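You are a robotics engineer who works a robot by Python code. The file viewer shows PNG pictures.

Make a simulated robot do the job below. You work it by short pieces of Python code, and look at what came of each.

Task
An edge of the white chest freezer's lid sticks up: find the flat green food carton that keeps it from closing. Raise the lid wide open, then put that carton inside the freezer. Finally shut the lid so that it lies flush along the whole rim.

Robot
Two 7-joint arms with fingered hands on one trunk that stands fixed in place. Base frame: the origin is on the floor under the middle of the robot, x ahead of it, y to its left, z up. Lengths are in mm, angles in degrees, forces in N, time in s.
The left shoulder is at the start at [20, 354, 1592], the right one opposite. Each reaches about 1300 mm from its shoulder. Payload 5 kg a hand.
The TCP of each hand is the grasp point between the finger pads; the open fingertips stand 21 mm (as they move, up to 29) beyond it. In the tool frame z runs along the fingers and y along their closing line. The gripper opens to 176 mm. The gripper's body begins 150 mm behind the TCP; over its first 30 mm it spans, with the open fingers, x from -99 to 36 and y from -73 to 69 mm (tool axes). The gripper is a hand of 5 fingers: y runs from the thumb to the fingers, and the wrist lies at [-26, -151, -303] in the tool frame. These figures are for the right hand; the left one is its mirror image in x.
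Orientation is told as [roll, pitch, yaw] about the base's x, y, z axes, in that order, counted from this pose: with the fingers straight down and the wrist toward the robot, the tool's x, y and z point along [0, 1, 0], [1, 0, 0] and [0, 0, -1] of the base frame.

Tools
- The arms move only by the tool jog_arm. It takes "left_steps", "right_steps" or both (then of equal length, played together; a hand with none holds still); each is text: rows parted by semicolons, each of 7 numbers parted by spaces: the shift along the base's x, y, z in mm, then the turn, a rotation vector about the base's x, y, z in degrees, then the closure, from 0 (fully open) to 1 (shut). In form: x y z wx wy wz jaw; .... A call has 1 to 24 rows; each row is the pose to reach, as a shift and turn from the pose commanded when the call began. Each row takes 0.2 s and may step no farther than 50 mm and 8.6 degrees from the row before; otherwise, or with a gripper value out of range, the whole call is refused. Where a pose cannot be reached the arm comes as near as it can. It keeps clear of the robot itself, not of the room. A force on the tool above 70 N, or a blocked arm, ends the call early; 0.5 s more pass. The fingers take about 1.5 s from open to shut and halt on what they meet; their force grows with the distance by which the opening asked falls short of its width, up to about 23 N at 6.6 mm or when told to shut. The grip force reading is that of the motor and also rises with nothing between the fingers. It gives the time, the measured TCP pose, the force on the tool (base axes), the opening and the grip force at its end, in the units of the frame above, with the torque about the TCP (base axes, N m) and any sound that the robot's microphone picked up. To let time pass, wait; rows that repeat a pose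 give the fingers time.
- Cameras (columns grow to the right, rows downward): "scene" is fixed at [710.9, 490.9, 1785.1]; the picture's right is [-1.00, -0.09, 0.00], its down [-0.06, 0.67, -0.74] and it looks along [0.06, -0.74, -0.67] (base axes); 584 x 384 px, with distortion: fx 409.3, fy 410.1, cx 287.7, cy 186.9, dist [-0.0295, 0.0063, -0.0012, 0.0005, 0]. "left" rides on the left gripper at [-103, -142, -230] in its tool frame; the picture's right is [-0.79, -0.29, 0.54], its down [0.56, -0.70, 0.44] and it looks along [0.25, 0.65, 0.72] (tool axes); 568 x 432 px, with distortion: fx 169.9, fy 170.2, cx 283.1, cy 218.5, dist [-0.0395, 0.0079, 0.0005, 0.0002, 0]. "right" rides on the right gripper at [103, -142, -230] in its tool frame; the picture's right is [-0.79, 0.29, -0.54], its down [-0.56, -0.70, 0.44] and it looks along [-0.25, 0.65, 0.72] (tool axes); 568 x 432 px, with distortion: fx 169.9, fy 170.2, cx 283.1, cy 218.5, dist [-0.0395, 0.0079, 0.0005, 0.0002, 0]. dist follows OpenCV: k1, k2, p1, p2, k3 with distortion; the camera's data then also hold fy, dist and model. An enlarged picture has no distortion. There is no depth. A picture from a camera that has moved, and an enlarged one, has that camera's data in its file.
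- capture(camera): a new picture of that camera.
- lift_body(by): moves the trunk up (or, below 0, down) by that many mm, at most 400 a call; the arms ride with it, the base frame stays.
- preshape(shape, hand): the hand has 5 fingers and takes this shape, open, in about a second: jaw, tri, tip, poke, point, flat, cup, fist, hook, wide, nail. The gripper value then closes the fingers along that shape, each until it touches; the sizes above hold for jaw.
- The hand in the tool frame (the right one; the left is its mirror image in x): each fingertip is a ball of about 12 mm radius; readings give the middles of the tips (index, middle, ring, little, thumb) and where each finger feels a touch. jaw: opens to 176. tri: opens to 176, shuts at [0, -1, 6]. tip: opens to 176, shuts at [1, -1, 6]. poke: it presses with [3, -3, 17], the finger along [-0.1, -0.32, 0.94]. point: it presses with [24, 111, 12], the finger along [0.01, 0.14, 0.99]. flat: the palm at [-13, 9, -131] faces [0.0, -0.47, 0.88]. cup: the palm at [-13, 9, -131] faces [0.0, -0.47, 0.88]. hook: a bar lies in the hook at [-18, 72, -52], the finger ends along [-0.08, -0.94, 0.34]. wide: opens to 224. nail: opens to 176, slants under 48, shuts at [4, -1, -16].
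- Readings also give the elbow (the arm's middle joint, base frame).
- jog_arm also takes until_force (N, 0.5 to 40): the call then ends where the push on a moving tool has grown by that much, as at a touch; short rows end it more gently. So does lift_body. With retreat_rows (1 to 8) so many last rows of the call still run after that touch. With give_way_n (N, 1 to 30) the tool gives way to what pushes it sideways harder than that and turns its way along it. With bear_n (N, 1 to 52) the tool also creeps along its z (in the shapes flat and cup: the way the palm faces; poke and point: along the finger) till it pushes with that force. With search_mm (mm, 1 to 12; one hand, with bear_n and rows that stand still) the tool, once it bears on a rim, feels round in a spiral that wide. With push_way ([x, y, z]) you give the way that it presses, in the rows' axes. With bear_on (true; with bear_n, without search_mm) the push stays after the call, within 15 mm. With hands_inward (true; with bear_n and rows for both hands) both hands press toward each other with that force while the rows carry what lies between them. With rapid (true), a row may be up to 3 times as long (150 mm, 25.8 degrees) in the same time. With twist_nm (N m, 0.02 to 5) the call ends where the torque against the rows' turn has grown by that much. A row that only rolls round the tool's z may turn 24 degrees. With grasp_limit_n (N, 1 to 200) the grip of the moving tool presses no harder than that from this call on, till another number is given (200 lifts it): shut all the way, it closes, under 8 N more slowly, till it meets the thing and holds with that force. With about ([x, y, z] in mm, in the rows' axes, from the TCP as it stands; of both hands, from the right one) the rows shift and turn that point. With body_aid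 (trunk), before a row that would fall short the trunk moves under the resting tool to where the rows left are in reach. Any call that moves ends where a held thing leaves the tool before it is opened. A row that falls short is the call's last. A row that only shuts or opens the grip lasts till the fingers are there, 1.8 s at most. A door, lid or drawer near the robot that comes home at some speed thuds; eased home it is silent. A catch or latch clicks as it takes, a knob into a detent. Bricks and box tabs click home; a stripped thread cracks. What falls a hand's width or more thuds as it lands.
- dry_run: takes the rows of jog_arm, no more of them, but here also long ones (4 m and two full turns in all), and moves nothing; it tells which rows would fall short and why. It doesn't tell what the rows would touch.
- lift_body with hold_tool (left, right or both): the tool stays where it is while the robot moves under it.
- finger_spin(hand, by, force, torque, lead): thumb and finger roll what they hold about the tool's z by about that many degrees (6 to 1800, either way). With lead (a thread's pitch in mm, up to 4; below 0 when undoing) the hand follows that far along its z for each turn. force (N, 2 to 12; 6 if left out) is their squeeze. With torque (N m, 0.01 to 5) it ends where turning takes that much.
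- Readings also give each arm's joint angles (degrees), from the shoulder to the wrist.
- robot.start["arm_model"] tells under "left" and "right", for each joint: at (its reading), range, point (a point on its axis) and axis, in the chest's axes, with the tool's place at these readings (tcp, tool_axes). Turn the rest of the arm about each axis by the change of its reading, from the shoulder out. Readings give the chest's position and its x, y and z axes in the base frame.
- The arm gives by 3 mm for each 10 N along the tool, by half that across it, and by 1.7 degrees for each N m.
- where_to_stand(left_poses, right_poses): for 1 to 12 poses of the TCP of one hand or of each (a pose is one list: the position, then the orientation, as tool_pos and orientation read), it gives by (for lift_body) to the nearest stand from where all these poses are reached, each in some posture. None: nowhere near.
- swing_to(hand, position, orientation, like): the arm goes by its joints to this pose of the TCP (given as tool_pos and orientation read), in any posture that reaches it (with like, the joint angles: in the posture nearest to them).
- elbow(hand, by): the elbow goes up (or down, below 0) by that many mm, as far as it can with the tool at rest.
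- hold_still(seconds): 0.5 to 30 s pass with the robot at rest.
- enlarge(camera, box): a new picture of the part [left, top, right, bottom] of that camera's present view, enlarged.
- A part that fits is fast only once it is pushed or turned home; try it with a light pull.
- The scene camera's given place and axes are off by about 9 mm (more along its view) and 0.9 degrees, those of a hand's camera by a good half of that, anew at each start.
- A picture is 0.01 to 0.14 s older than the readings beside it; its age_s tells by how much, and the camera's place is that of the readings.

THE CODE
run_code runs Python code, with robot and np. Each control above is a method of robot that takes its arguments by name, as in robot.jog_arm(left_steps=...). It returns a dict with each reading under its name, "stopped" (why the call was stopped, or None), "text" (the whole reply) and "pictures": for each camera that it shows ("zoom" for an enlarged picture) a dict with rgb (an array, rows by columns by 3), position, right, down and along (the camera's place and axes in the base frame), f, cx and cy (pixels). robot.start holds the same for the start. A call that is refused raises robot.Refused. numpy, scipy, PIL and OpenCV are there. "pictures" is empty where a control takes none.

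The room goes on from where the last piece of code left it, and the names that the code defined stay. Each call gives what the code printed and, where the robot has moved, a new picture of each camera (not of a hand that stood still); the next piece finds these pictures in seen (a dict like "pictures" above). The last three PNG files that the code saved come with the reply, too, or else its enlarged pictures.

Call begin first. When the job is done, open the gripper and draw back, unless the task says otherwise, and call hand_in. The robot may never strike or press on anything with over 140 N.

Request:
begin()

```text
The code runs in /workdir/runs/start0.
time: 0.0
left_tool_pos: [763.7, 10.4, 1436.2]
left_orientation: [0.1, 0.0, 0.1]
left_wrist_force: [1.1, -0.8, -0.7]
left_wrist_torque: [-0.02, 0.03, -0.01]
left_grip_width: 175.8
left_gripper_force: 0.0
left_shape: jaw
left_fingertips: [[-10.7, 100.1, 6.2], [18.8, 100.3, 7.1], [47.8, 101.6, 0.4], [74.7, 98.7, -32.3], [0.6, -101.1, 4.2]]
left_joint angles: [90.3, 17.2, -72.1, 100.7, 55.3, -100.4, 74.5]
left_elbow: [506.7, 467.2, 1606.5]
right_tool_pos: [649.3, -604.7, 1471.9]
right_orientation: [-0.3, 0.3, 0.2]
right_wrist_force: [-0.4, -0.2, -0.1]
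right_wrist_torque: [-0.04, 0.02, -0.01]
right_grip_width: 175.5
right_gripper_force: 0.1
right_shape: jaw
right_fingertips: [[11.1, 100.5, 6.2], [-19.3, 99.8, 6.9], [-48.4, 101.0, -0.2], [-75.5, 97.9, -32.0], [-0.4, -101.5, 3.9]]
right_joint angles: [49.0, 75.2, -17.5, 117.3, 74.5, -91.7, 30.5]
right_elbow: [148.7, -832.6, 1529.1]
trunk travel left (down, up): [-750.0, 51.0]
chest position: [23.0, 0.7, 1591.6]
chest axes: [[0.9999, 0.0004, -0.015], [-0.0004, 1.0, 0.0001], [0.015, 0.0, 0.9999]]
at 0 s; pictures: scene, right, left
```

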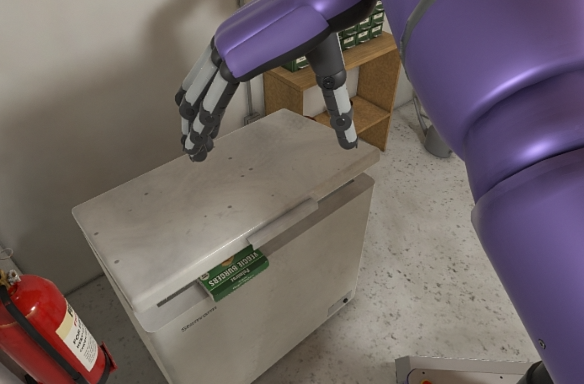

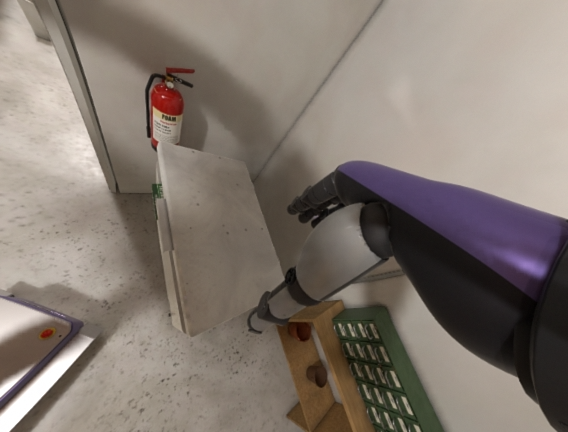

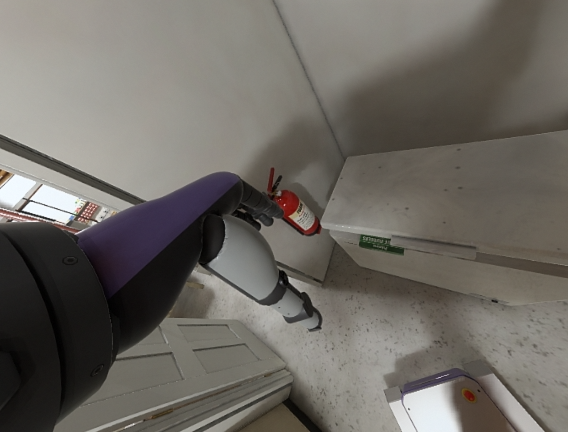

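```python
import pickle
print(robot.start.keys())
for k,p in robot.start['pictures'].items():
    print(k,{a:(b if a!='rgb' else b.shape) for a,b in p.items()})
print(robot.start['arm_model'])
r=robot.enlarge(camera='scene',box=[130,170,390,350])
Z1=r['pictures']['zoom']
print({a:(b if a!='rgb' else b.shape) for a,b in Z1.items()})
r=robot.enlarge(camera='left',box=[310,130,568,330])
Z2=r['pictures']['zoom']
r=robot.enlarge(camera='right',box=[100,130,320,350])
Z3=r['pictures']['zoom']
```

```text
dict_keys(['stopped', 'text', 'time', 'left_tool_pos', 'left_orientation', 'left_wrist_force', 'left_wrist_torque', 'left_grip_width', 'left_gripper_force', 'left_shape', 'left_fingertips', 'left_joint angles', 'left_elbow', 'right_tool_pos', 'right_orientation', 'right_wrist_force', 'right_wrist_torque', 'right_grip_width', 'right_gripper_force', 'right_shape', 'right_fingertips', 'right_joint angles', 'right_elbow', 'trunk travel left (down, up)', 'chest position', 'chest axes', 'pictures', 'arm_model'])
scene {'position': array([ 710.9,  490.9, 1785.1]), 'right': array([-0.9964, -0.0852,  0.    ]), 'down': array([-0.0573,  0.6703, -0.7399]), 'along': array([ 0.0631, -0.7372, -0.6727]), 'f': 409.3, 'cx': 287.7, 'cy': 186.9, 'fy': 410.1, 'dist': array([-0.0295,  0.0063, -0.0012,  0.0005,  0.    ]), 'model': 'radial', 'age_s': 0.092, 'rgb': (384, 584, 3)}
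right {'position': array([ 506.3, -499. , 1703.2]), 'right': array([ 0.2928, -0.788 ,  0.5417]), 'down': array([-0.7023, -0.5618, -0.4375]), 'along': array([ 0.6489, -0.2523, -0.7177]), 'f': 169.9, 'cx': 283.1, 'cy': 218.5, 'fy': 170.2, 'dist': array([-0.0395,  0.0079,  0.0005,  0.0002,  0.    ]), 'model': 'radial', 'age_s': 0.099, 'rgb': (432, 568, 3)}
left {'position': array([ 623.7,  -92.8, 1665.5]), 'right': array([-0.2859, -0.7908, -0.5412]), 'down': array([-0.7024,  0.5571, -0.4431]), 'along': array([ 0.652 ,  0.2534, -0.7147]), 'f': 169.9, 'cx': 283.1, 'cy': 218.5, 'fy': 170.2, 'dist': array([-0.0395,  0.0079,  0.0005,  0.0002,  0.    ]), 'model': 'radial', 'age_s': 0.072, 'rgb': (432, 568, 3)}
{'left': {'at': [90.3, 17.23, -72.08, 100.72, 55.35, -100.37, 74.5], 'range': [[-66.0, 170.0], [-23.0, 147.0], [-147.0, 147.0], [2.0, 144.0], [-164.0, 164.0], [-115.0, 115.0], [-172.0, 172.0]], 'point': [[-3.0, 268.5, 0.3], [-3.0, 354.2, 0.3], [140.0, 398.6, 3.2], [483.8, 468.7, 21.2], [533.9, 333.4, 68.9], [563.1, 36.4, 164.3], [597.5, 36.4, 121.4]], 'axis': [[0.0, -1.0, 0.0001], [-0.0197, 0.0001, 0.9998], [-0.9549, -0.2963, -0.0188], [0.1099, -0.294, -0.9495], [-0.0933, 0.948, -0.3043], [-0.7515, -0.2675, -0.603], [-0.6256, -0.0009, 0.7801]], 'slides': [False, False, False, False, False, False, False], 'tcp': [723.0, 10.4, -133.7], 'tool_axes': [[-0.0008, 1.0, 0.0005], [0.9995, 0.0008, 0.0302], [0.0302, 0.0006, -0.9995]]}, 'right': {'at': [49.02, 75.25, -17.5, 117.31, 74.51, -91.71, 30.47], 'range': [[-66.0, 170.0], [-23.0, 147.0], [-147.0, 147.0], [2.0, 144.0], [-164.0, 164.0], [-115.0, 115.0], [-172.0, 172.0]], 'point': [[-3.0, -268.3, 0.4], [-3.0, -354.0, 0.4], [26.1, -498.9, -24.2], [124.9, -834.0, -61.7], [241.9, -788.8, 24.2], [447.0, -628.4, 198.5], [481.2, -628.5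, 155.4]], 'axis': [[0.0, -1.0, 0.0001], [-0.6448, 0.0, -0.7644], [0.1946, -0.967, -0.1641], [-0.5111, -0.2428, 0.8245], [0.6546, 0.5117, 0.5564], [0.4003, -0.859, 0.319], [0.6214, -0.0014, -0.7835]], 'slides': [False, False, False, False, False, False, False], 'tcp': [605.1, -603.0, -100.4], 'tool_axes': [[-0.0036, 1.0, -0.0046], [0.9997, 0.0037, 0.0248], [0.0248, -0.0045, -0.9997]]}}
{'position': array([ 710.9,  490.9, 1785.1]), 'right': array([-0.9964, -0.0852,  0.    ]), 'down': array([-0.0573,  0.6703, -0.7399]), 'along': array([ 0.0631, -0.7372, -0.6727]), 'f': 868.5, 'cx': 351.7, 'cy': 35.8, 'age_s': 0.092, 'rgb': (385, 584, 3)}
at 0 s; pictures: 002_zoom.png, 003_zoom.png, 004_zoom.png
```

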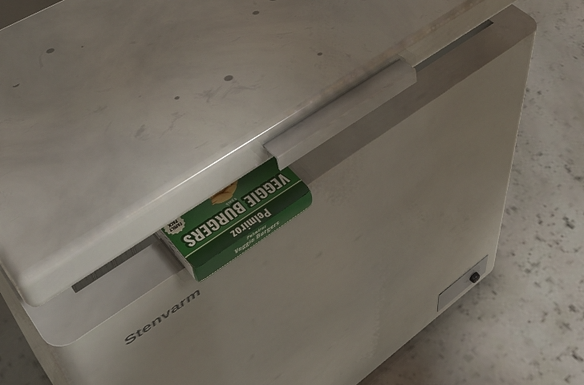

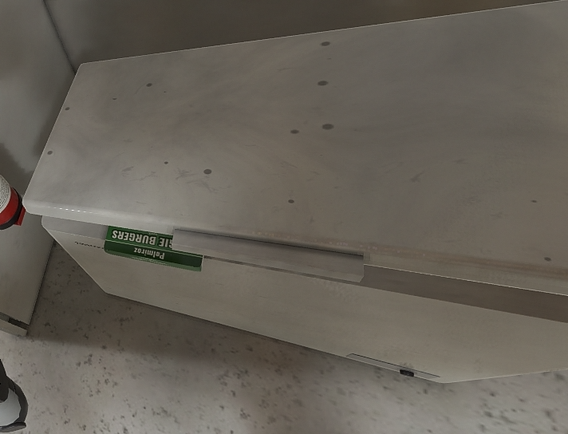

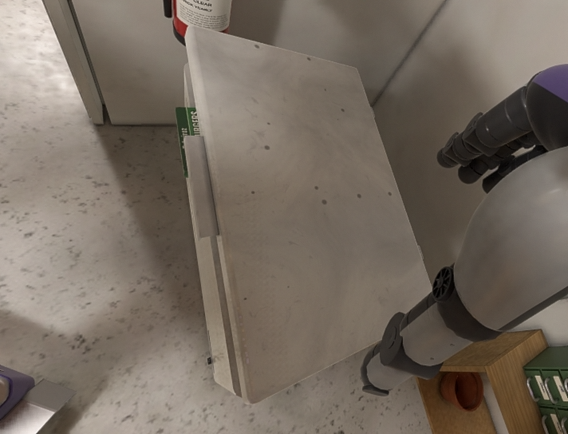

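```python
import cv2
from PIL import Image, ImageDraw
from scipy.spatial.transform import Rotation as Rot
np.set_printoptions(precision=1,suppress=True)
def ray(p,u,v):
    f=p['f'];fy=p.get('fy',f)
    if 'dist' in p and p['dist'] is not None:
        K=np.array([[f,0,p['cx']],[0,fy,p['cy']],[0,0,1]])
        x,y=cv2.undistortPointsIter(np.array([[[u,v]]],float),K,np.array(p['dist']),None,None,(3,100,1e-9))[0,0]
    else:
        x=(u-p['cx'])/f;y=(v-p['cy'])/fy
    d=x*np.array(p['right'])+y*np.array(p['down'])+np.array(p['along'])
    return np.array(p['position'],float),d/np.linalg.norm(d)
def proj(p,X):
    d=np.array(X,float)-p['position']
    x,y,z=d@p['right'],d@p['down'],d@p['along']
    x/=z;y/=z
    if 'dist' in p and p['dist'] is not None:
        k1,k2,p1,p2,k3=p['dist'];r2=x*x+y*y
        s=1+k1*r2+k2*r2*r2+k3*r2**3
        x,y=x*s+2*p1*x*y+p2*(r2+2*x*x),y*s+p1*(r2+2*y*y)+2*p2*x*y
    return np.array([p['cx']+p['f']*x,p['cy']+p.get('fy',p['f'])*y])
def tri(*obs):
    A=np.zeros((3,3));b=np.zeros(3);R=[]
    for p,u,v in obs:
        o,d=ray(p,u,v);M=np.eye(3)-np.outer(d,d);A+=M;b+=M@o;R.append((o,M))
    X=np.linalg.solve(A,b)
    return X,np.array([np.linalg.norm(M@(X-o)) for o,M in R])
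def onz(p,u,v,z):
    o,d=ray(p,u,v);return o+d*(z-o[2])/d[2]
def save(p,name,box=None,s=2,pts=None,grid=None):
    im=Image.fromarray(p['rgb'])
    if box is None: box=(0,0,im.width,im.height)
    im=im.crop(box).resize((int((box[2]-box[0])*s),int((box[3]-box[1])*s)),Image.LANCZOS)
    d=ImageDraw.Draw(im)
    if pts is not None:
        for i,X in enumerate(pts):
            u,v=proj(p,X);u=(u+.5-box[0])*s;v=(v+.5-box[1])*s
            d.ellipse([u-3,v-3,u+3,v+3],outline=(255,0,0));d.text((u+4,v),str(i),fill=(255,255,0))
    im.save(name)
S0=robot.start['pictures']
print('spots')
for n,o in dict(
 s1=[(Z1,228,78),(Z2,207,171.5),(Z3,267,147.5)],
 s2=[(Z1,177,98),(Z2,166,162.5),(Z3,268,120)],
 s3=[(Z1,50,51),(Z2,149,85),(Z3,342,110)],
 hL=[(Z1,279,170),(Z2,173,247),(Z3,186,137)],
 hR=[(Z1,416,81),(Z2,362,280),(Z3,199,237)],
 hLt=[(Z1,264,145),(Z2,176,229),(Z3,203,136)],
 hRt=[(Z1,402,58),(Z2,365,254),(Z3,217,234)],
 cL=[(Z1,193,266),(Z2,104,241),(Z3,176,108)],
 cR=[(Z1,312,193),(Z2,202,258)],
 cLb=[(Z1,197,281),(Z2,104,252)],
 cRb=[(Z1,312,206),(Z2,201,271)],
 lidBL=[(S0['scene'],72,209),(Z2,80,64),(Z3,358,68)],
 lidBR=[(S0['scene'],284,108),(S0['right'],283,279)],
 lidFL=[(Z1,30,290),(Z2,25,203),(Z3,190,27)],
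 lidFR=[(S0['scene'],380,150),(Z3,250,403)],
 rimFR=[(Z1,535,22),(Z3,240,397)],
 rimFL=[(Z1,52,345),(Z2,42,229),(Z3,184,66)],
 knob=[(Z1,475,277),(Z2,407,373),(Z3,209,360)],
 ).items():
    print(n,*tri(*o))
```

```text
spots
s1 [ 953.5 -341.4  932.4] [0.9 4.4 3.6]
s2 [1015.7 -299.2  935.8] [2.7 7.3 8.5]
s3 [1243.8 -419.6  887.7] [1.2 6.4 5.3]
hL [ 865.8 -202.1  921.1] [5.2 5.6 8.5]
hR [ 697.3 -365.5  927.8] [3.3 1.7 4.7]
hLt [ 886.2 -227.1  934.7] [2.2 3.8 5.2]
hRt [ 718.1 -389.8  944.9] [2.5 2.2 0.9]
cL [ 965.2 -106.   841.9] [6.6 9.3 4.3]
cR [ 837.9 -245.2  820.7] [9.9 9.9]
cLb [ 960.6 -100.1  807.8] [1. 1.]
cRb [ 829.8 -232.6  803.4] [2. 2.]
lidBL [1482.7 -363.7  858.8] [ 4.5  7.8 12.2]
lidBR [ 847.7 -890.7  941.7] [4.9 4.9]
lidFL [1119.8   -7.6  930.7] [10.8  8.2 13.9]
lidFR [ 497.9 -616.6  963.2] [0.5 0.5]
rimFR [ 499.2 -613.8  831.5] [0.7 0.7]
rimFL [1112.7   -2.7  797.4] [5.6 7.8 2.5]
knob [ 548.2 -538.1  183.3] [9.5 5.2 4.3]
at 0 s; pictures: none, as the robot has not moved
```

```python
R0=np.array([[0,1,0],[1,0,0],[0,0,-1]],float).T
def o2R(o): return Rot.from_euler('xyz',o,degrees=True).as_matrix()@R0
def R2o(R): return Rot.from_matrix(R@R0.T).as_euler('xyz',degrees=True)
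ST=dict(robot.start)
def upd(r,show=True):
    for k,v in r.items():
        if k not in('pictures','text'): ST[k]=v
    if show:
        print('t',r.get('time'),'stopped:',r.get('stopped'))
        for h in('left','right'):
            if h+'_tool_pos' in r:
                print(' ',h,r[h+'_tool_pos'],r[h+'_orientation'],'F',r[h+'_wrist_force'],'T',r[h+'_wrist_torque'],'w',r[h+'_grip_width'],r[h+'_gripper_force'])
    return r
def pose(h): return np.array(ST[h+'_tool_pos'],float),o2R(ST[h+'_orientation'])
def rows2s(rows): return '; '.join(' '.join('%.3f'%x for x in r) for r in rows)
def mkrows(h,P,R=None,jaw=0,step=40,astep=7,n=None):
    p0,Ra=pose(h)
    d=np.array(P,float)-p0
    w=np.zeros(3) if R is None else Rot.from_matrix(R@Ra.T).as_rotvec(degrees=True)
    if n is None: n=int(max(1,np.ceil(np.linalg.norm(d)/step),np.ceil(np.linalg.norm(w)/astep)))
    return [list(d*(i/n))+list(w*(i/n))+[jaw] for i in range(1,n+1)]
def go(h,P,R=None,jaw=0,step=40,astep=7,show=True,**kw):
    while True:
        rows=mkrows(h,P,R,jaw,step,astep)
        last=len(rows)<=24
        r=upd(robot.jog_arm(**{h+'_steps':rows2s(rows[:24])},**kw),show and (last))
        if last or r['stopped']: return r
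r=upd(robot.lift_body(by=-250))
print(r['text'])
```

```text
t 3.6 stopped: None
  left [763.6, 11.3, 1187.1] [0.0, 0.0, 0.1] F [-0.3, -0.2, 0.3] T [0.02, -0.07, 0.02] w 175.8 0.0
  right [647.8, -601.0, 1223.3] [-0.3, 0.3, 0.3] F [0.0, -0.5, 0.8] T [-0.06, -0.02, 0.03] w 175.7 0.0
time: 3.6
left_tool_pos: [763.6, 11.3, 1187.1]
left_orientation: [0.0, 0.0, 0.1]
left_wrist_force: [-0.3, -0.2, 0.3]
left_wrist_torque: [0.02, -0.07, 0.02]
left_grip_width: 175.8
left_gripper_force: 0.0
left_shape: jaw
left_fingertips: [[-10.7, 100.1, 6.2], [18.8, 100.3, 7.1], [47.8, 101.6, 0.4], [74.7, 98.7, -32.3], [0.6, -101.1, 4.2]]
left_joint angles: [76.1, 9.3, -52.5, 101.4, 37.2, -114.3, 61.3]
left_elbow: [513.1, 404.3, 1230.9]
right_tool_pos: [647.8, -601.0, 1223.3]
right_orientation: [-0.3, 0.3, 0.3]
right_wrist_force: [0.0, -0.5, 0.8]
right_wrist_torque: [-0.06, -0.02, 0.03]
right_grip_width: 175.7
right_gripper_force: 0.0
right_shape: jaw
right_fingertips: [[11.1, 100.5, 6.2], [-19.3, 99.8, 6.9], [-48.4, 101.0, -0.2], [-75.5, 97.9, -32.0], [-0.4, -101.5, 3.9]]
right_joint angles: [48.3, 73.6, -13.8, 117.8, 73.6, -93.9, 30.2]
right_elbow: [162.7, -830.7, 1264.6]
trunk travel left (down, up): [-500.0, 301.0]
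chest position: [26.2, -0.2, 1342.7]
chest axes: [[0.9991, 0.0003, -0.0434], [-0.0003, 1.0, 0.0], [0.0434, 0.0, 0.9991]]
at 4 s; pictures: scene, right, left
```

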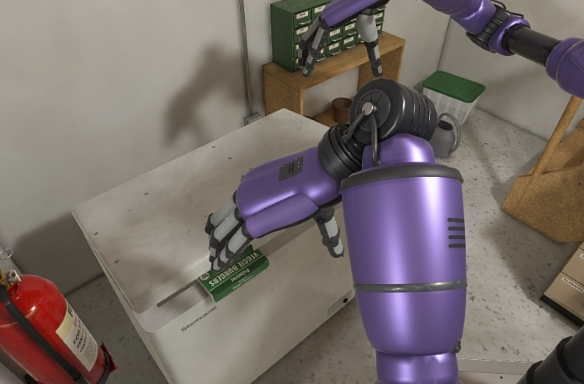

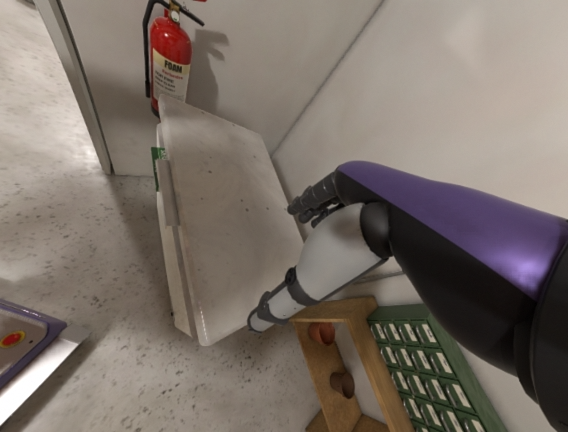

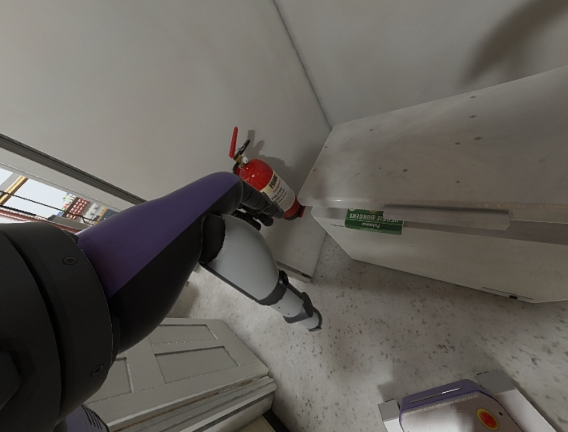

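```python
S1=dict(seen)
ea=np.array([0.711,0.703,0]);ea/=np.linalg.norm(ea);eb=np.array([ea[1],-ea[0],0]);ez=np.array([0,0,1.])
O=np.array([499,-614,0.])
def W(a,b,z): return O+a*ea+b*eb+z*ez
def F(X): X=np.array(X,float)-O; return np.array([X@ea,X@eb,X[2]])
def Rf(pitch,yaw=0,roll=0):
    # pitch: 0 fingers down, 90 fingers toward eb ; yaw about z ; roll about tool z
    B=np.array([ea,eb,-ez]).T
    return Rot.from_rotvec(ez*yaw,degrees=True).as_matrix()@Rot.from_rotvec(-ea*pitch,degrees=True).as_matrix()@B@Rot.from_rotvec([0,0,roll],degrees=True).as_matrix()
print(np.round(Rf(90),2).tolist(),np.linalg.det(Rf(90)))
print(F(pose('left')[0]),F(pose('right')[0]),F([20,354,0]),F([20,-354,0]))
def dry(h,P,R,jaw=0):
    r=robot.dry_run(**{h+'_steps':rows2s(mkrows(h,P,R,jaw,step=60,astep=10))});print(r['text']);return r
r=dry('left',W(620,-200,930),Rf(45))
r=dry('left',W(620,-150,850),Rf(70))
r=robot.enlarge(camera='left',box=[290,130,568,330]);Z4=r['pictures']['zoom']
r=robot.enlarge(camera='right',box=[90,80,350,360]);Z5=r['pictures']['zoom']
```

```text
[[0.71, 0.0, 0.7], [0.7, -0.0, -0.71], [0.0, 1.0, -0.0]] 1.0
[ 627.8 -258.6 1187.1] [ 115.    95.4 1223.3] [  340.  -1025.1     0. ] [-157.8 -521.7    0. ]
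every row is in reach
left fingertips at the last pose, as now bent (base frame): [[843.0, -97.0, 997.0], [865.0, -77.0, 996.0], [883.0, -53.0, 1002.0], [885.0, -17.0, 1022.0], [751.0, 12.0, 856.0]]
every row is in reach
left fingertips at the last pose, as now bent (base frame): [[854.0, -108.0, 942.0], [876.0, -87.0, 942.0], [892.0, -62.0, 945.0], [889.0, -21.0, 953.0], [812.0, -50.0, 754.0]]
at 4 s; pictures: scene, 009_zoom.png, 010_zoom.png
```

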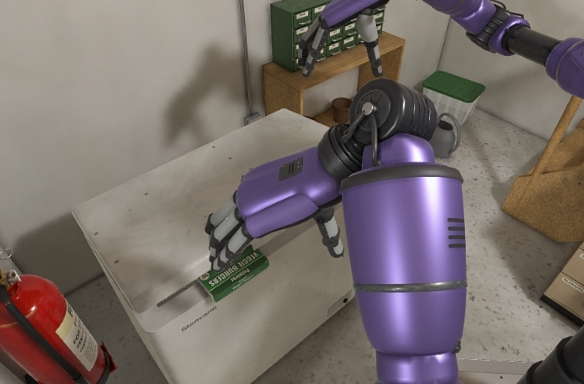

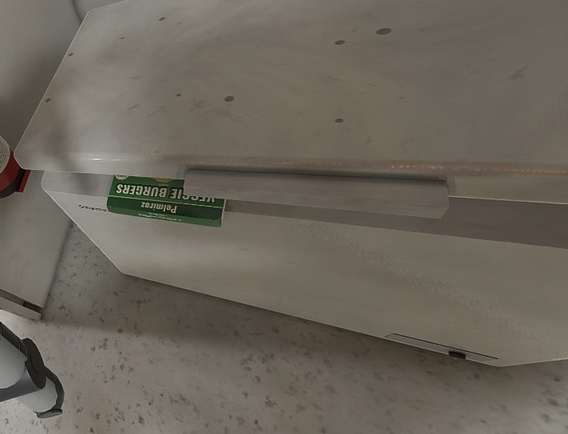

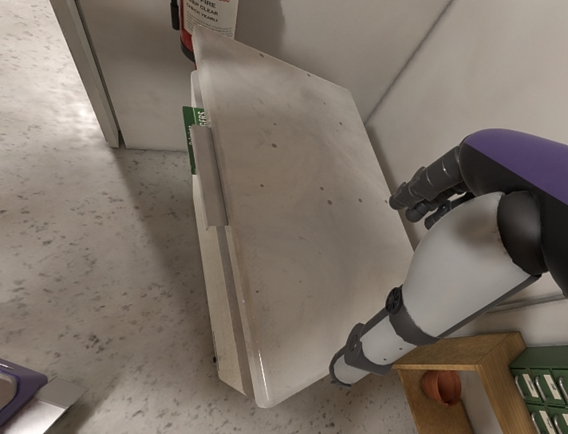

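```python
r=go('left',W(620,-200,930),Rf(45))
print(r['left_joint angles'],r['left_elbow'])
```

```text
t 6.7 stopped: None
  left [800.2, -35.2, 930.6] [0.2, -45.1, -45.6] F [-0.4, -0.2, -1.2] T [-0.01, -0.02, 0.05] w 175.9 0.1
  right [648.4, -601.6, 1222.4] [-0.3, 0.4, 0.3] F [-0.6, -0.4, -1.1] T [0.03, 0.01, 0.01] w 175.7 0.1
[41.7, 32.5, -62.0, 105.4, 2.9, -20.2, 46.4] [322.4, 598.8, 1019.6]
at 7 s; pictures: scene, left
```

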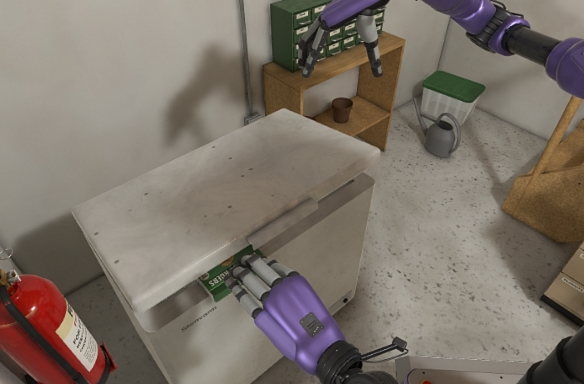

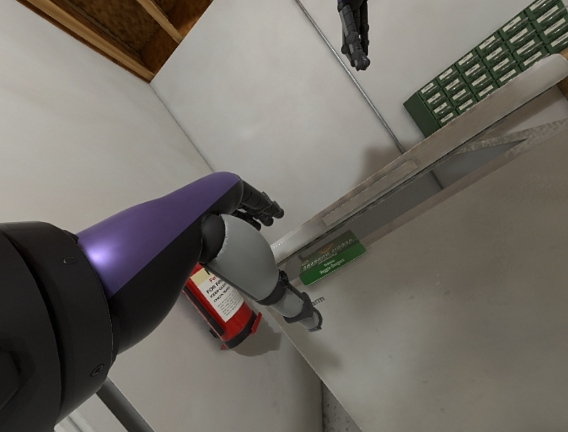

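```python
S2=dict(seen)
r=robot.enlarge(camera='left',box=[260,150,440,300]);Z6=r['pictures']['zoom']
r=robot.enlarge(camera='left',box=[380,40,568,220]);Z7=r['pictures']['zoom']
r=robot.enlarge(camera='left',box=[290,215,380,295]);Z8=r['pictures']['zoom']
print(F(Z6['position']))
```

```text
[ 518.5 -462.1  992.7]
at 7 s; pictures: 014_zoom.png, 015_zoom.png, 016_zoom.png
```

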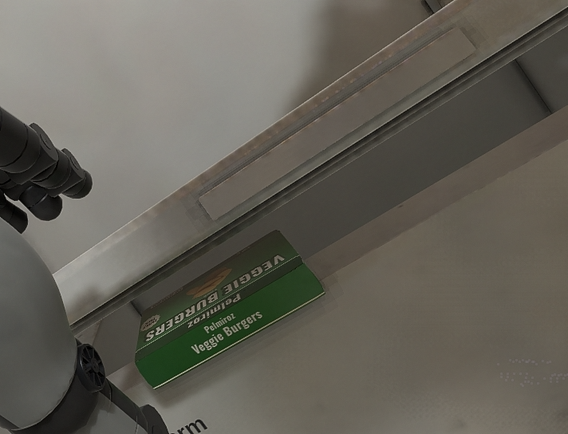

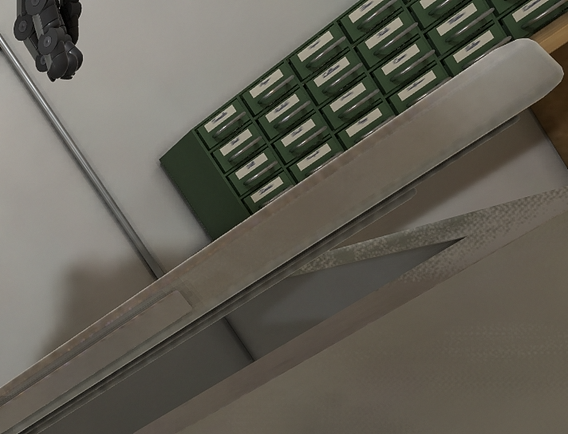

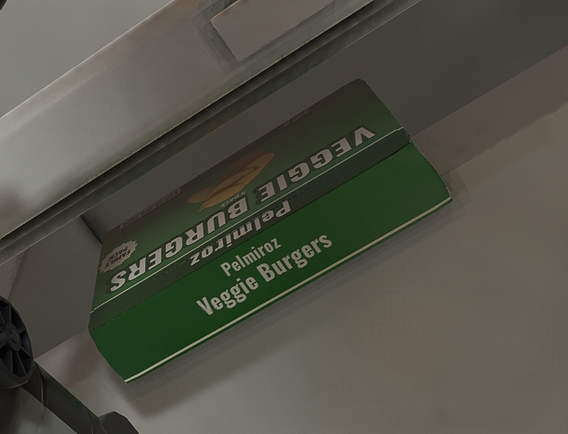

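```python
for n,o in dict(
 cTL=[(Z8,90,330),(Z4,108,198),(Z2,104,241)],
 cTR=[(Z8,412,142),(Z4,224,208),(Z2,202,258)],
 cBL=[(Z8,127,382),(Z4,108,211),(Z2,104,252)],
 cBR=[(Z8,453,200),(Z4,221,226),(Z2,201,271)],
 hLb=[(Z6,213,221),(Z4,183,195)],
 hRb=[(Z6,477,50),(Z4,440,219)],
 hLm=[(Z6,198,198),(Z4,183,188)],
 hRm=[(Z6,458,27),(Z4,447,207)],
 ).items():
    X,e=tri(*o);print(n,X,F(X),e)
for z in (835,845): print(F(onz(Z8,360,79,z)),F(onz(Z8,103,243,z)),F(onz(Z8,412,142,z)),F(onz(Z8,90,330,z)))
a=S0['scene']['rgb'].astype(int);b=S2['scene']['rgb'].astype(int)
Image.fromarray(np.clip(np.abs(a-b)*6,0,255).astype(np.uint8)).resize((1168,768)).save('diff.png')
r=robot.enlarge(camera='scene',box=[60,170,280,350]);Z9=r['pictures']['zoom']
save(Z9,'z9.png')
```

```text
cTL [ 982.5 -113.   808.6] [696.1 -16.3 808.6] [0.8 2.7 2.6]
cTR [ 850.7 -250.   807.4] [506.  -11.6 807.4] [0.1 1.  0.9]
cBL [ 969.  -100.8  783.3] [695.  -34.5 783.3] [4.7 3.9 2.2]
cBR [ 836.1 -234.4  782.4] [506.6 -32.9 782.4] [0.2 2.3 2.1]
hLb [ 865.1 -200.5  892.6] [551.  -36.6 892.6] [1.2 1.2]
hRb [ 695.8 -368.4  893.7] [312.6 -36.3 893.7] [0.1 0.1]
hLm [ 863.6 -201.6  917.2] [549.2 -36.9 917.2] [0.5 0.5]
hRm [ 698.9 -370.1  916. ] [313.6 -32.9 916. ] [0.5 0.5]
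[508.1  27.1 835. ] [672.6  16.3 835. ] [507.9 -78.4 835. ] [671.5 -79.3 835. ]
[508.7  -3.9 845. ] [662.8 -14.  845. ] [ 508.6 -102.8  845. ] [ 661.8 -103.6  845. ]
at 7 s; pictures: diff.png, z9.png
```

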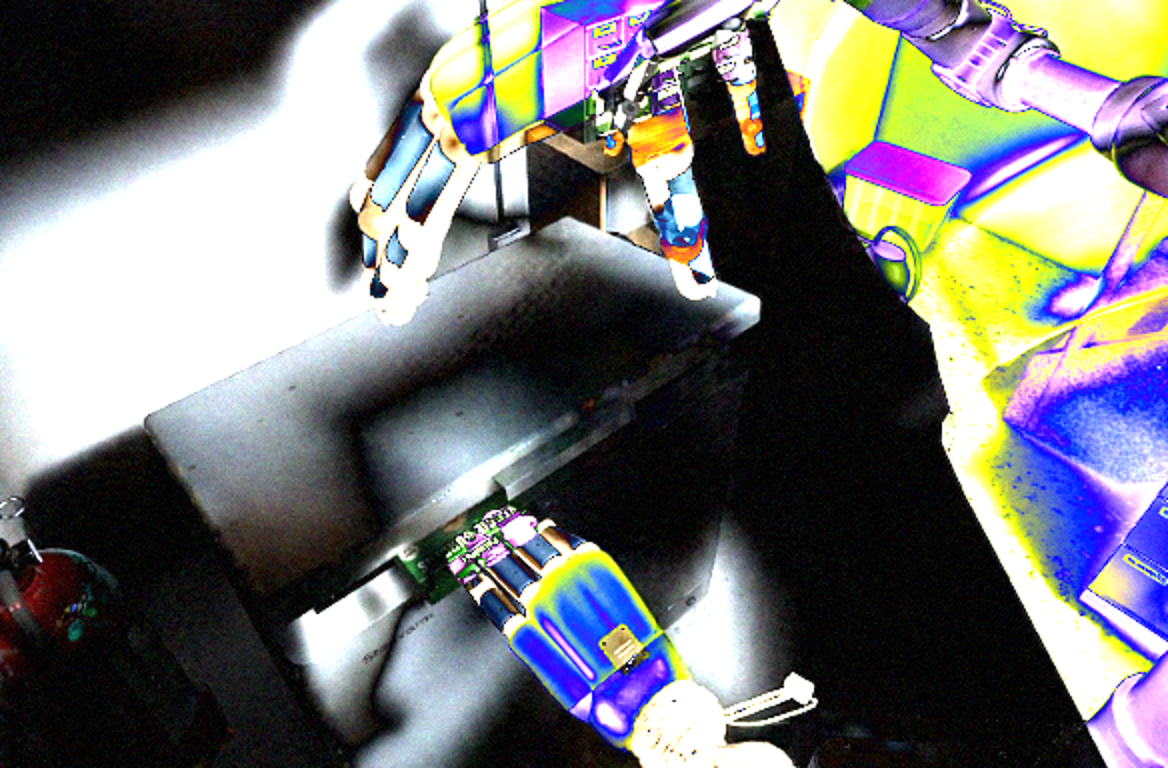

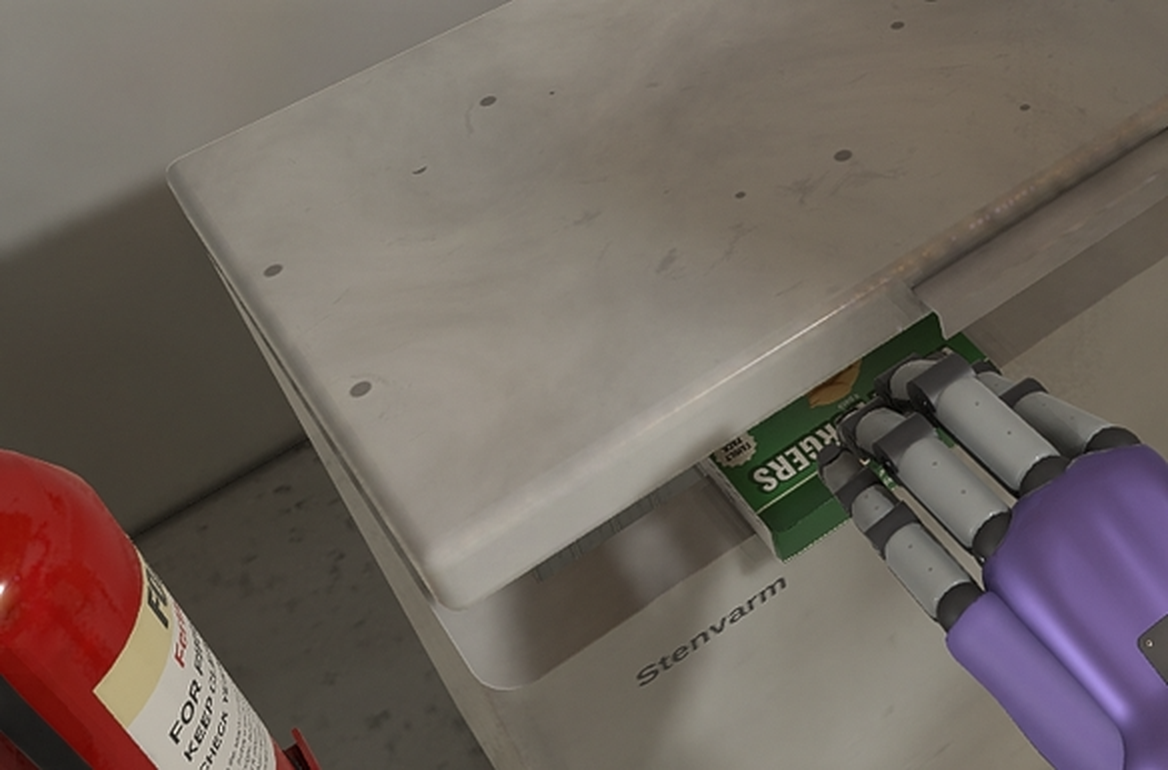

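```python
r=go('left',W(620,-180,850),Rf(60))
S3=dict(seen)
r=robot.capture(camera='left');p=r['pictures']['left'];print(F(p['position']))
c=proj(p,W(600,20,820));print(c)
r=robot.enlarge(camera='left',box=[int(c[0]-55),int(c[1]-45),int(c[0]+55),int(c[1]+45)]);Z10=r['pictures']['zoom']
r=robot.enlarge(camera='left',box=[int(c[0]-60),int(c[1]-160),int(c[0]+200),int(c[1]+50)]);Z11=r['pictures']['zoom']
save(Z4,'z4.png',box=(90,150,250,250),s=6)
save(Z10,'z10.png',s=2);save(Z11,'z11.png',s=2)
```

```text
t 7.9 stopped: None
  left [812.7, -52.1, 849.2] [-0.5, -60.4, -44.9] F [1.5, -0.4, -0.1] T [0.03, 0.11, 0.07] w 176.0 0.1
  right [646.2, -601.6, 1222.5] [-0.3, 0.4, 0.3] F [-0.5, -0.5, 1.1] T [-0.04, -0.06, 0.0] w 175.6 0.0
[ 514.3 -449.2  840.2]
[318.3 248.5]
at 8 s; pictures: scene, left, z4.png, z10.png, z11.png
```

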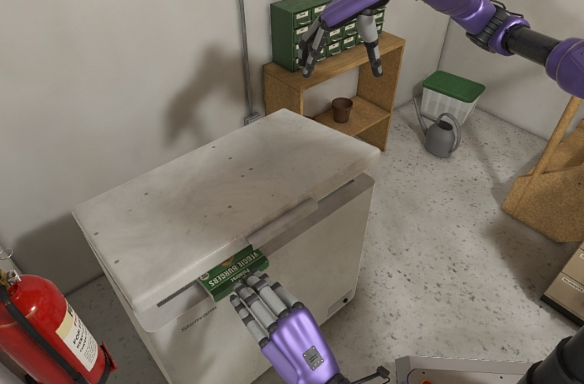

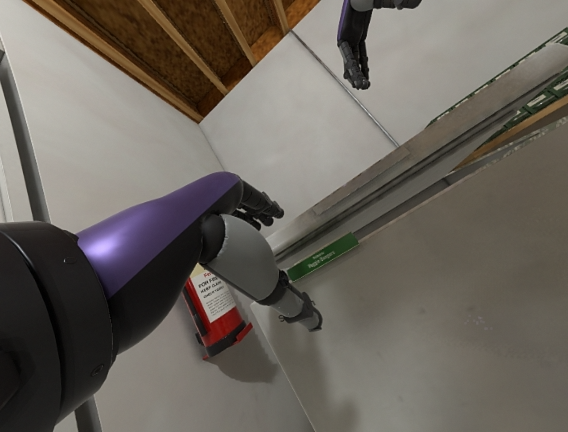

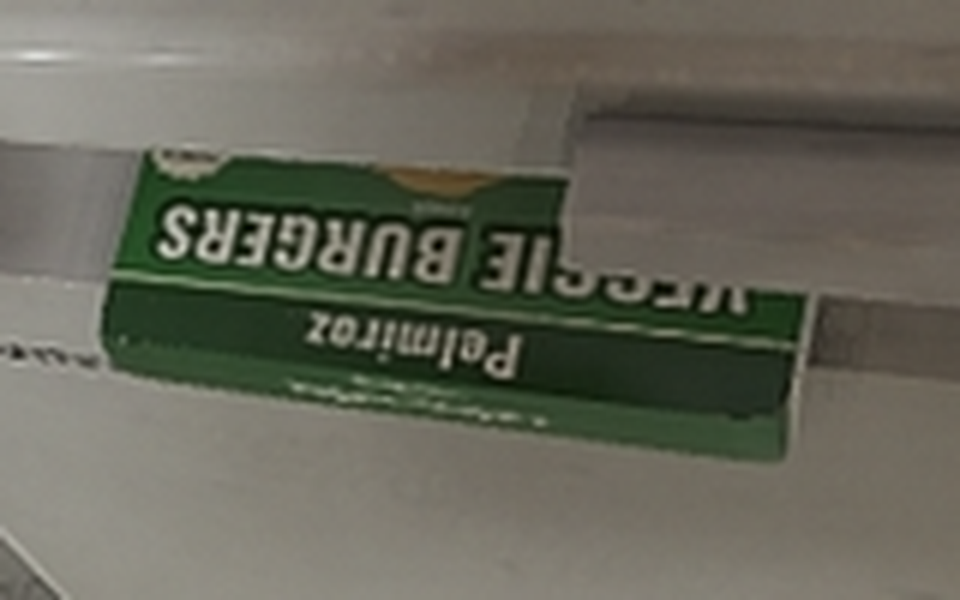

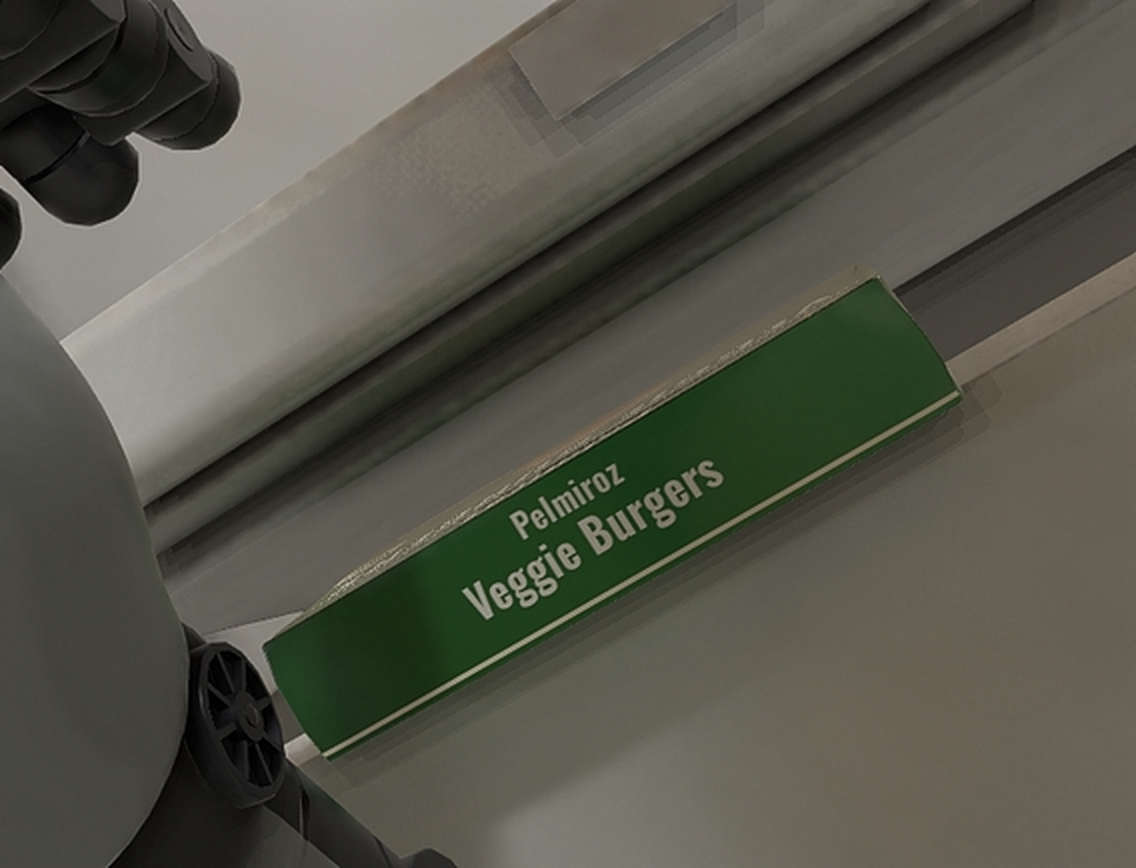

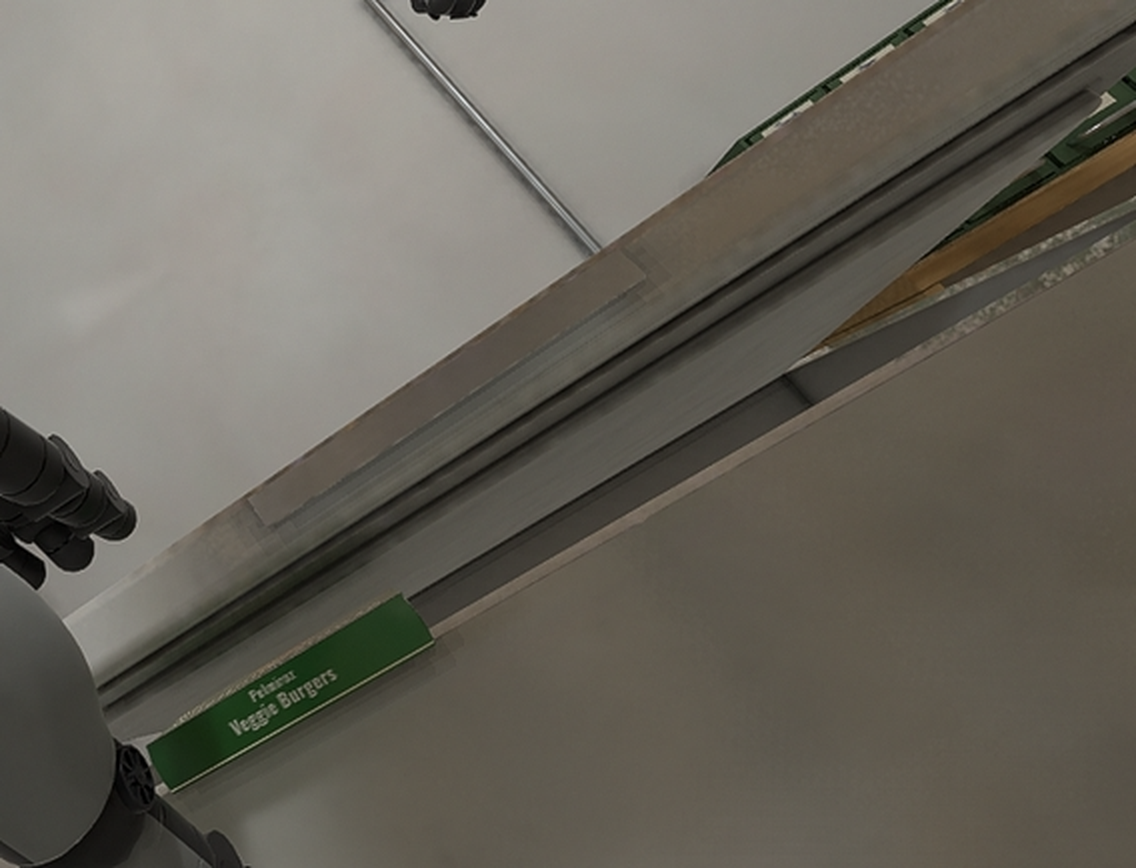

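```python
for n,o in dict(
 cTL=[(Z8,90,330),(Z4,106.2,205.8),(Z10,131.5,323.5)],
 cTR=[(Z8,412,142),(Z4,220.7,218.2),(Z10,439.5,138)],
 cBL=[(Z8,127,382),(Z4,107.8,210.7),(Z10,164,380)],
 cBR=[(Z8,453,200),(Z4,220.3,226.3),(Z10,480.5,198.5)],
 cBackR=[(Z8,360,79),(Z10,428,132.5)],
 hLb=[(Z6,213,221),(Z4,183,195),(Z10,279,60)],
 hRb=[(Z6,477,50),(Z4,440,219),(Z11,323,139)],
 hLm=[(Z6,198,198),(Z4,183,188),(Z10,254,25)],
 hRm=[(Z6,458,27),(Z4,447,207),(Z11,309,123)],
 linerR=[(Z7,414,190),(Z11,551,50)],
 ).items():
    X,e=tri(*o);print(n,X,F(X),e)
# rim front edge points
def onb(p,u,v,b):
    o,d=ray(p,u,v);return o+d*(b-F(o)[1])/(d@eb)
for b in (0,10):
  print('rim',b,F(onb(Z11,300,270,b)),F(onb(Z11,567,119,b)),F(onb(Z10,567,140,b)))
  print(' lid bottom',F(onb(Z10,300,105,b)),F(onb(Z11,400,117,b)),'top',F(onb(Z10,150,87,b)),F(onb(Z11,400,59,b)))
for z in (783,788):
  print('rim in',z,F(onz(Z7,464,238,z)),F(onz(Z7,255,362,z)),F(onz(Z7,300,273,z)),F(onz(Z7,567,187,z)),F(onz(Z7,300,352,z)),F(onz(Z7,567,211,z)),F(onz(Z4,42,185,z)))
```

```text
cTL [ 961.6 -101.8  817.1] [689.  -39.  817.1] [1.6 2.4 1.7]
cTR [ 834.4 -232.9  816.8] [506.5 -35.2 816.8] [0.5 0.6 0.9]
cBL [ 966.8 -102.   783.5] [692.6 -35.2 783.5] [2.7 5.8 3. ]
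cBR [ 834.  -231.6  784.1] [507.1 -36.4 784.1] [0.5 1.2 0.9]
cBackR [ 920.4 -319.3  815.8] [506.8  86.7 815.8] [0. 0.]
hLb [ 865.4 -202.2  890.9] [550.1 -35.2 890.9] [1.2 2.5 2.7]
hRb [ 696.7 -370.1  891.5] [312.1 -34.4 891.5] [1.8 0.8 1.7]
hLm [ 865.4 -203.4  914.1] [549.3 -34.3 914.1] [2.5 1.4 2.4]
hRm [ 698.9 -371.8  914.2] [312.4 -31.6 914.2] [1.6 1.1 1.6]
linerR [ 580.7 -653.4  845.2] [ 30.4  85.4 845.2] [0.2 0.2]
rim 0 [398.7  -0.  783.3] [138.7   0.  782.2] [456.2  -0.  782.6]
 lid bottom [554.7  -0.  867. ] [230.5  -0.  868.3] top [620.5   0.  922. ] [194.5   0.  920.3]
rim 10 [396.1  10.  782.1] [130.4  10.  780.9] [454.9  10.  781.3]
 lid bottom [555.6  10.  867.5] [224.2  10.  868.9] top [622.9  10.  923.8] [187.4  10.  922.1]
rim in 783 [ 39.7  60.6 783. ] [247.2  55.9 783. ] [ 30.3 261.7 783. ] [-21.3  42.  783. ] [229.2  19.4 783. ] [ 32.7  -1.5 783. ] [869.4   5.9 783. ]
rim in 788 [ 51.1  48.2 788. ] [253.6  43.6 788. ] [ 41.9 244.5 788. ] [ -8.4  29.9 788. ] [236.1   7.9 788. ] [ 44.3 -12.5 788. ] [866.2   3.6 788. ]
at 8 s; pictures: none, as the robot has not moved
```

```python
r=robot.capture(camera='right');pr=r['pictures']['right']
print(F(pr['position']))
r=robot.enlarge(camera='scene',box=[200,20,420,200]);Z12=r['pictures']['zoom']
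save(pr,'pr.png',s=2)
save(S2['left'],'pl.png',s=2)
save(Z12,'z12.png',s=2)
```

```text
[  87.3  -79.1 1452.2]
at 8 s; pictures: pr.png, pl.png, z12.png
```

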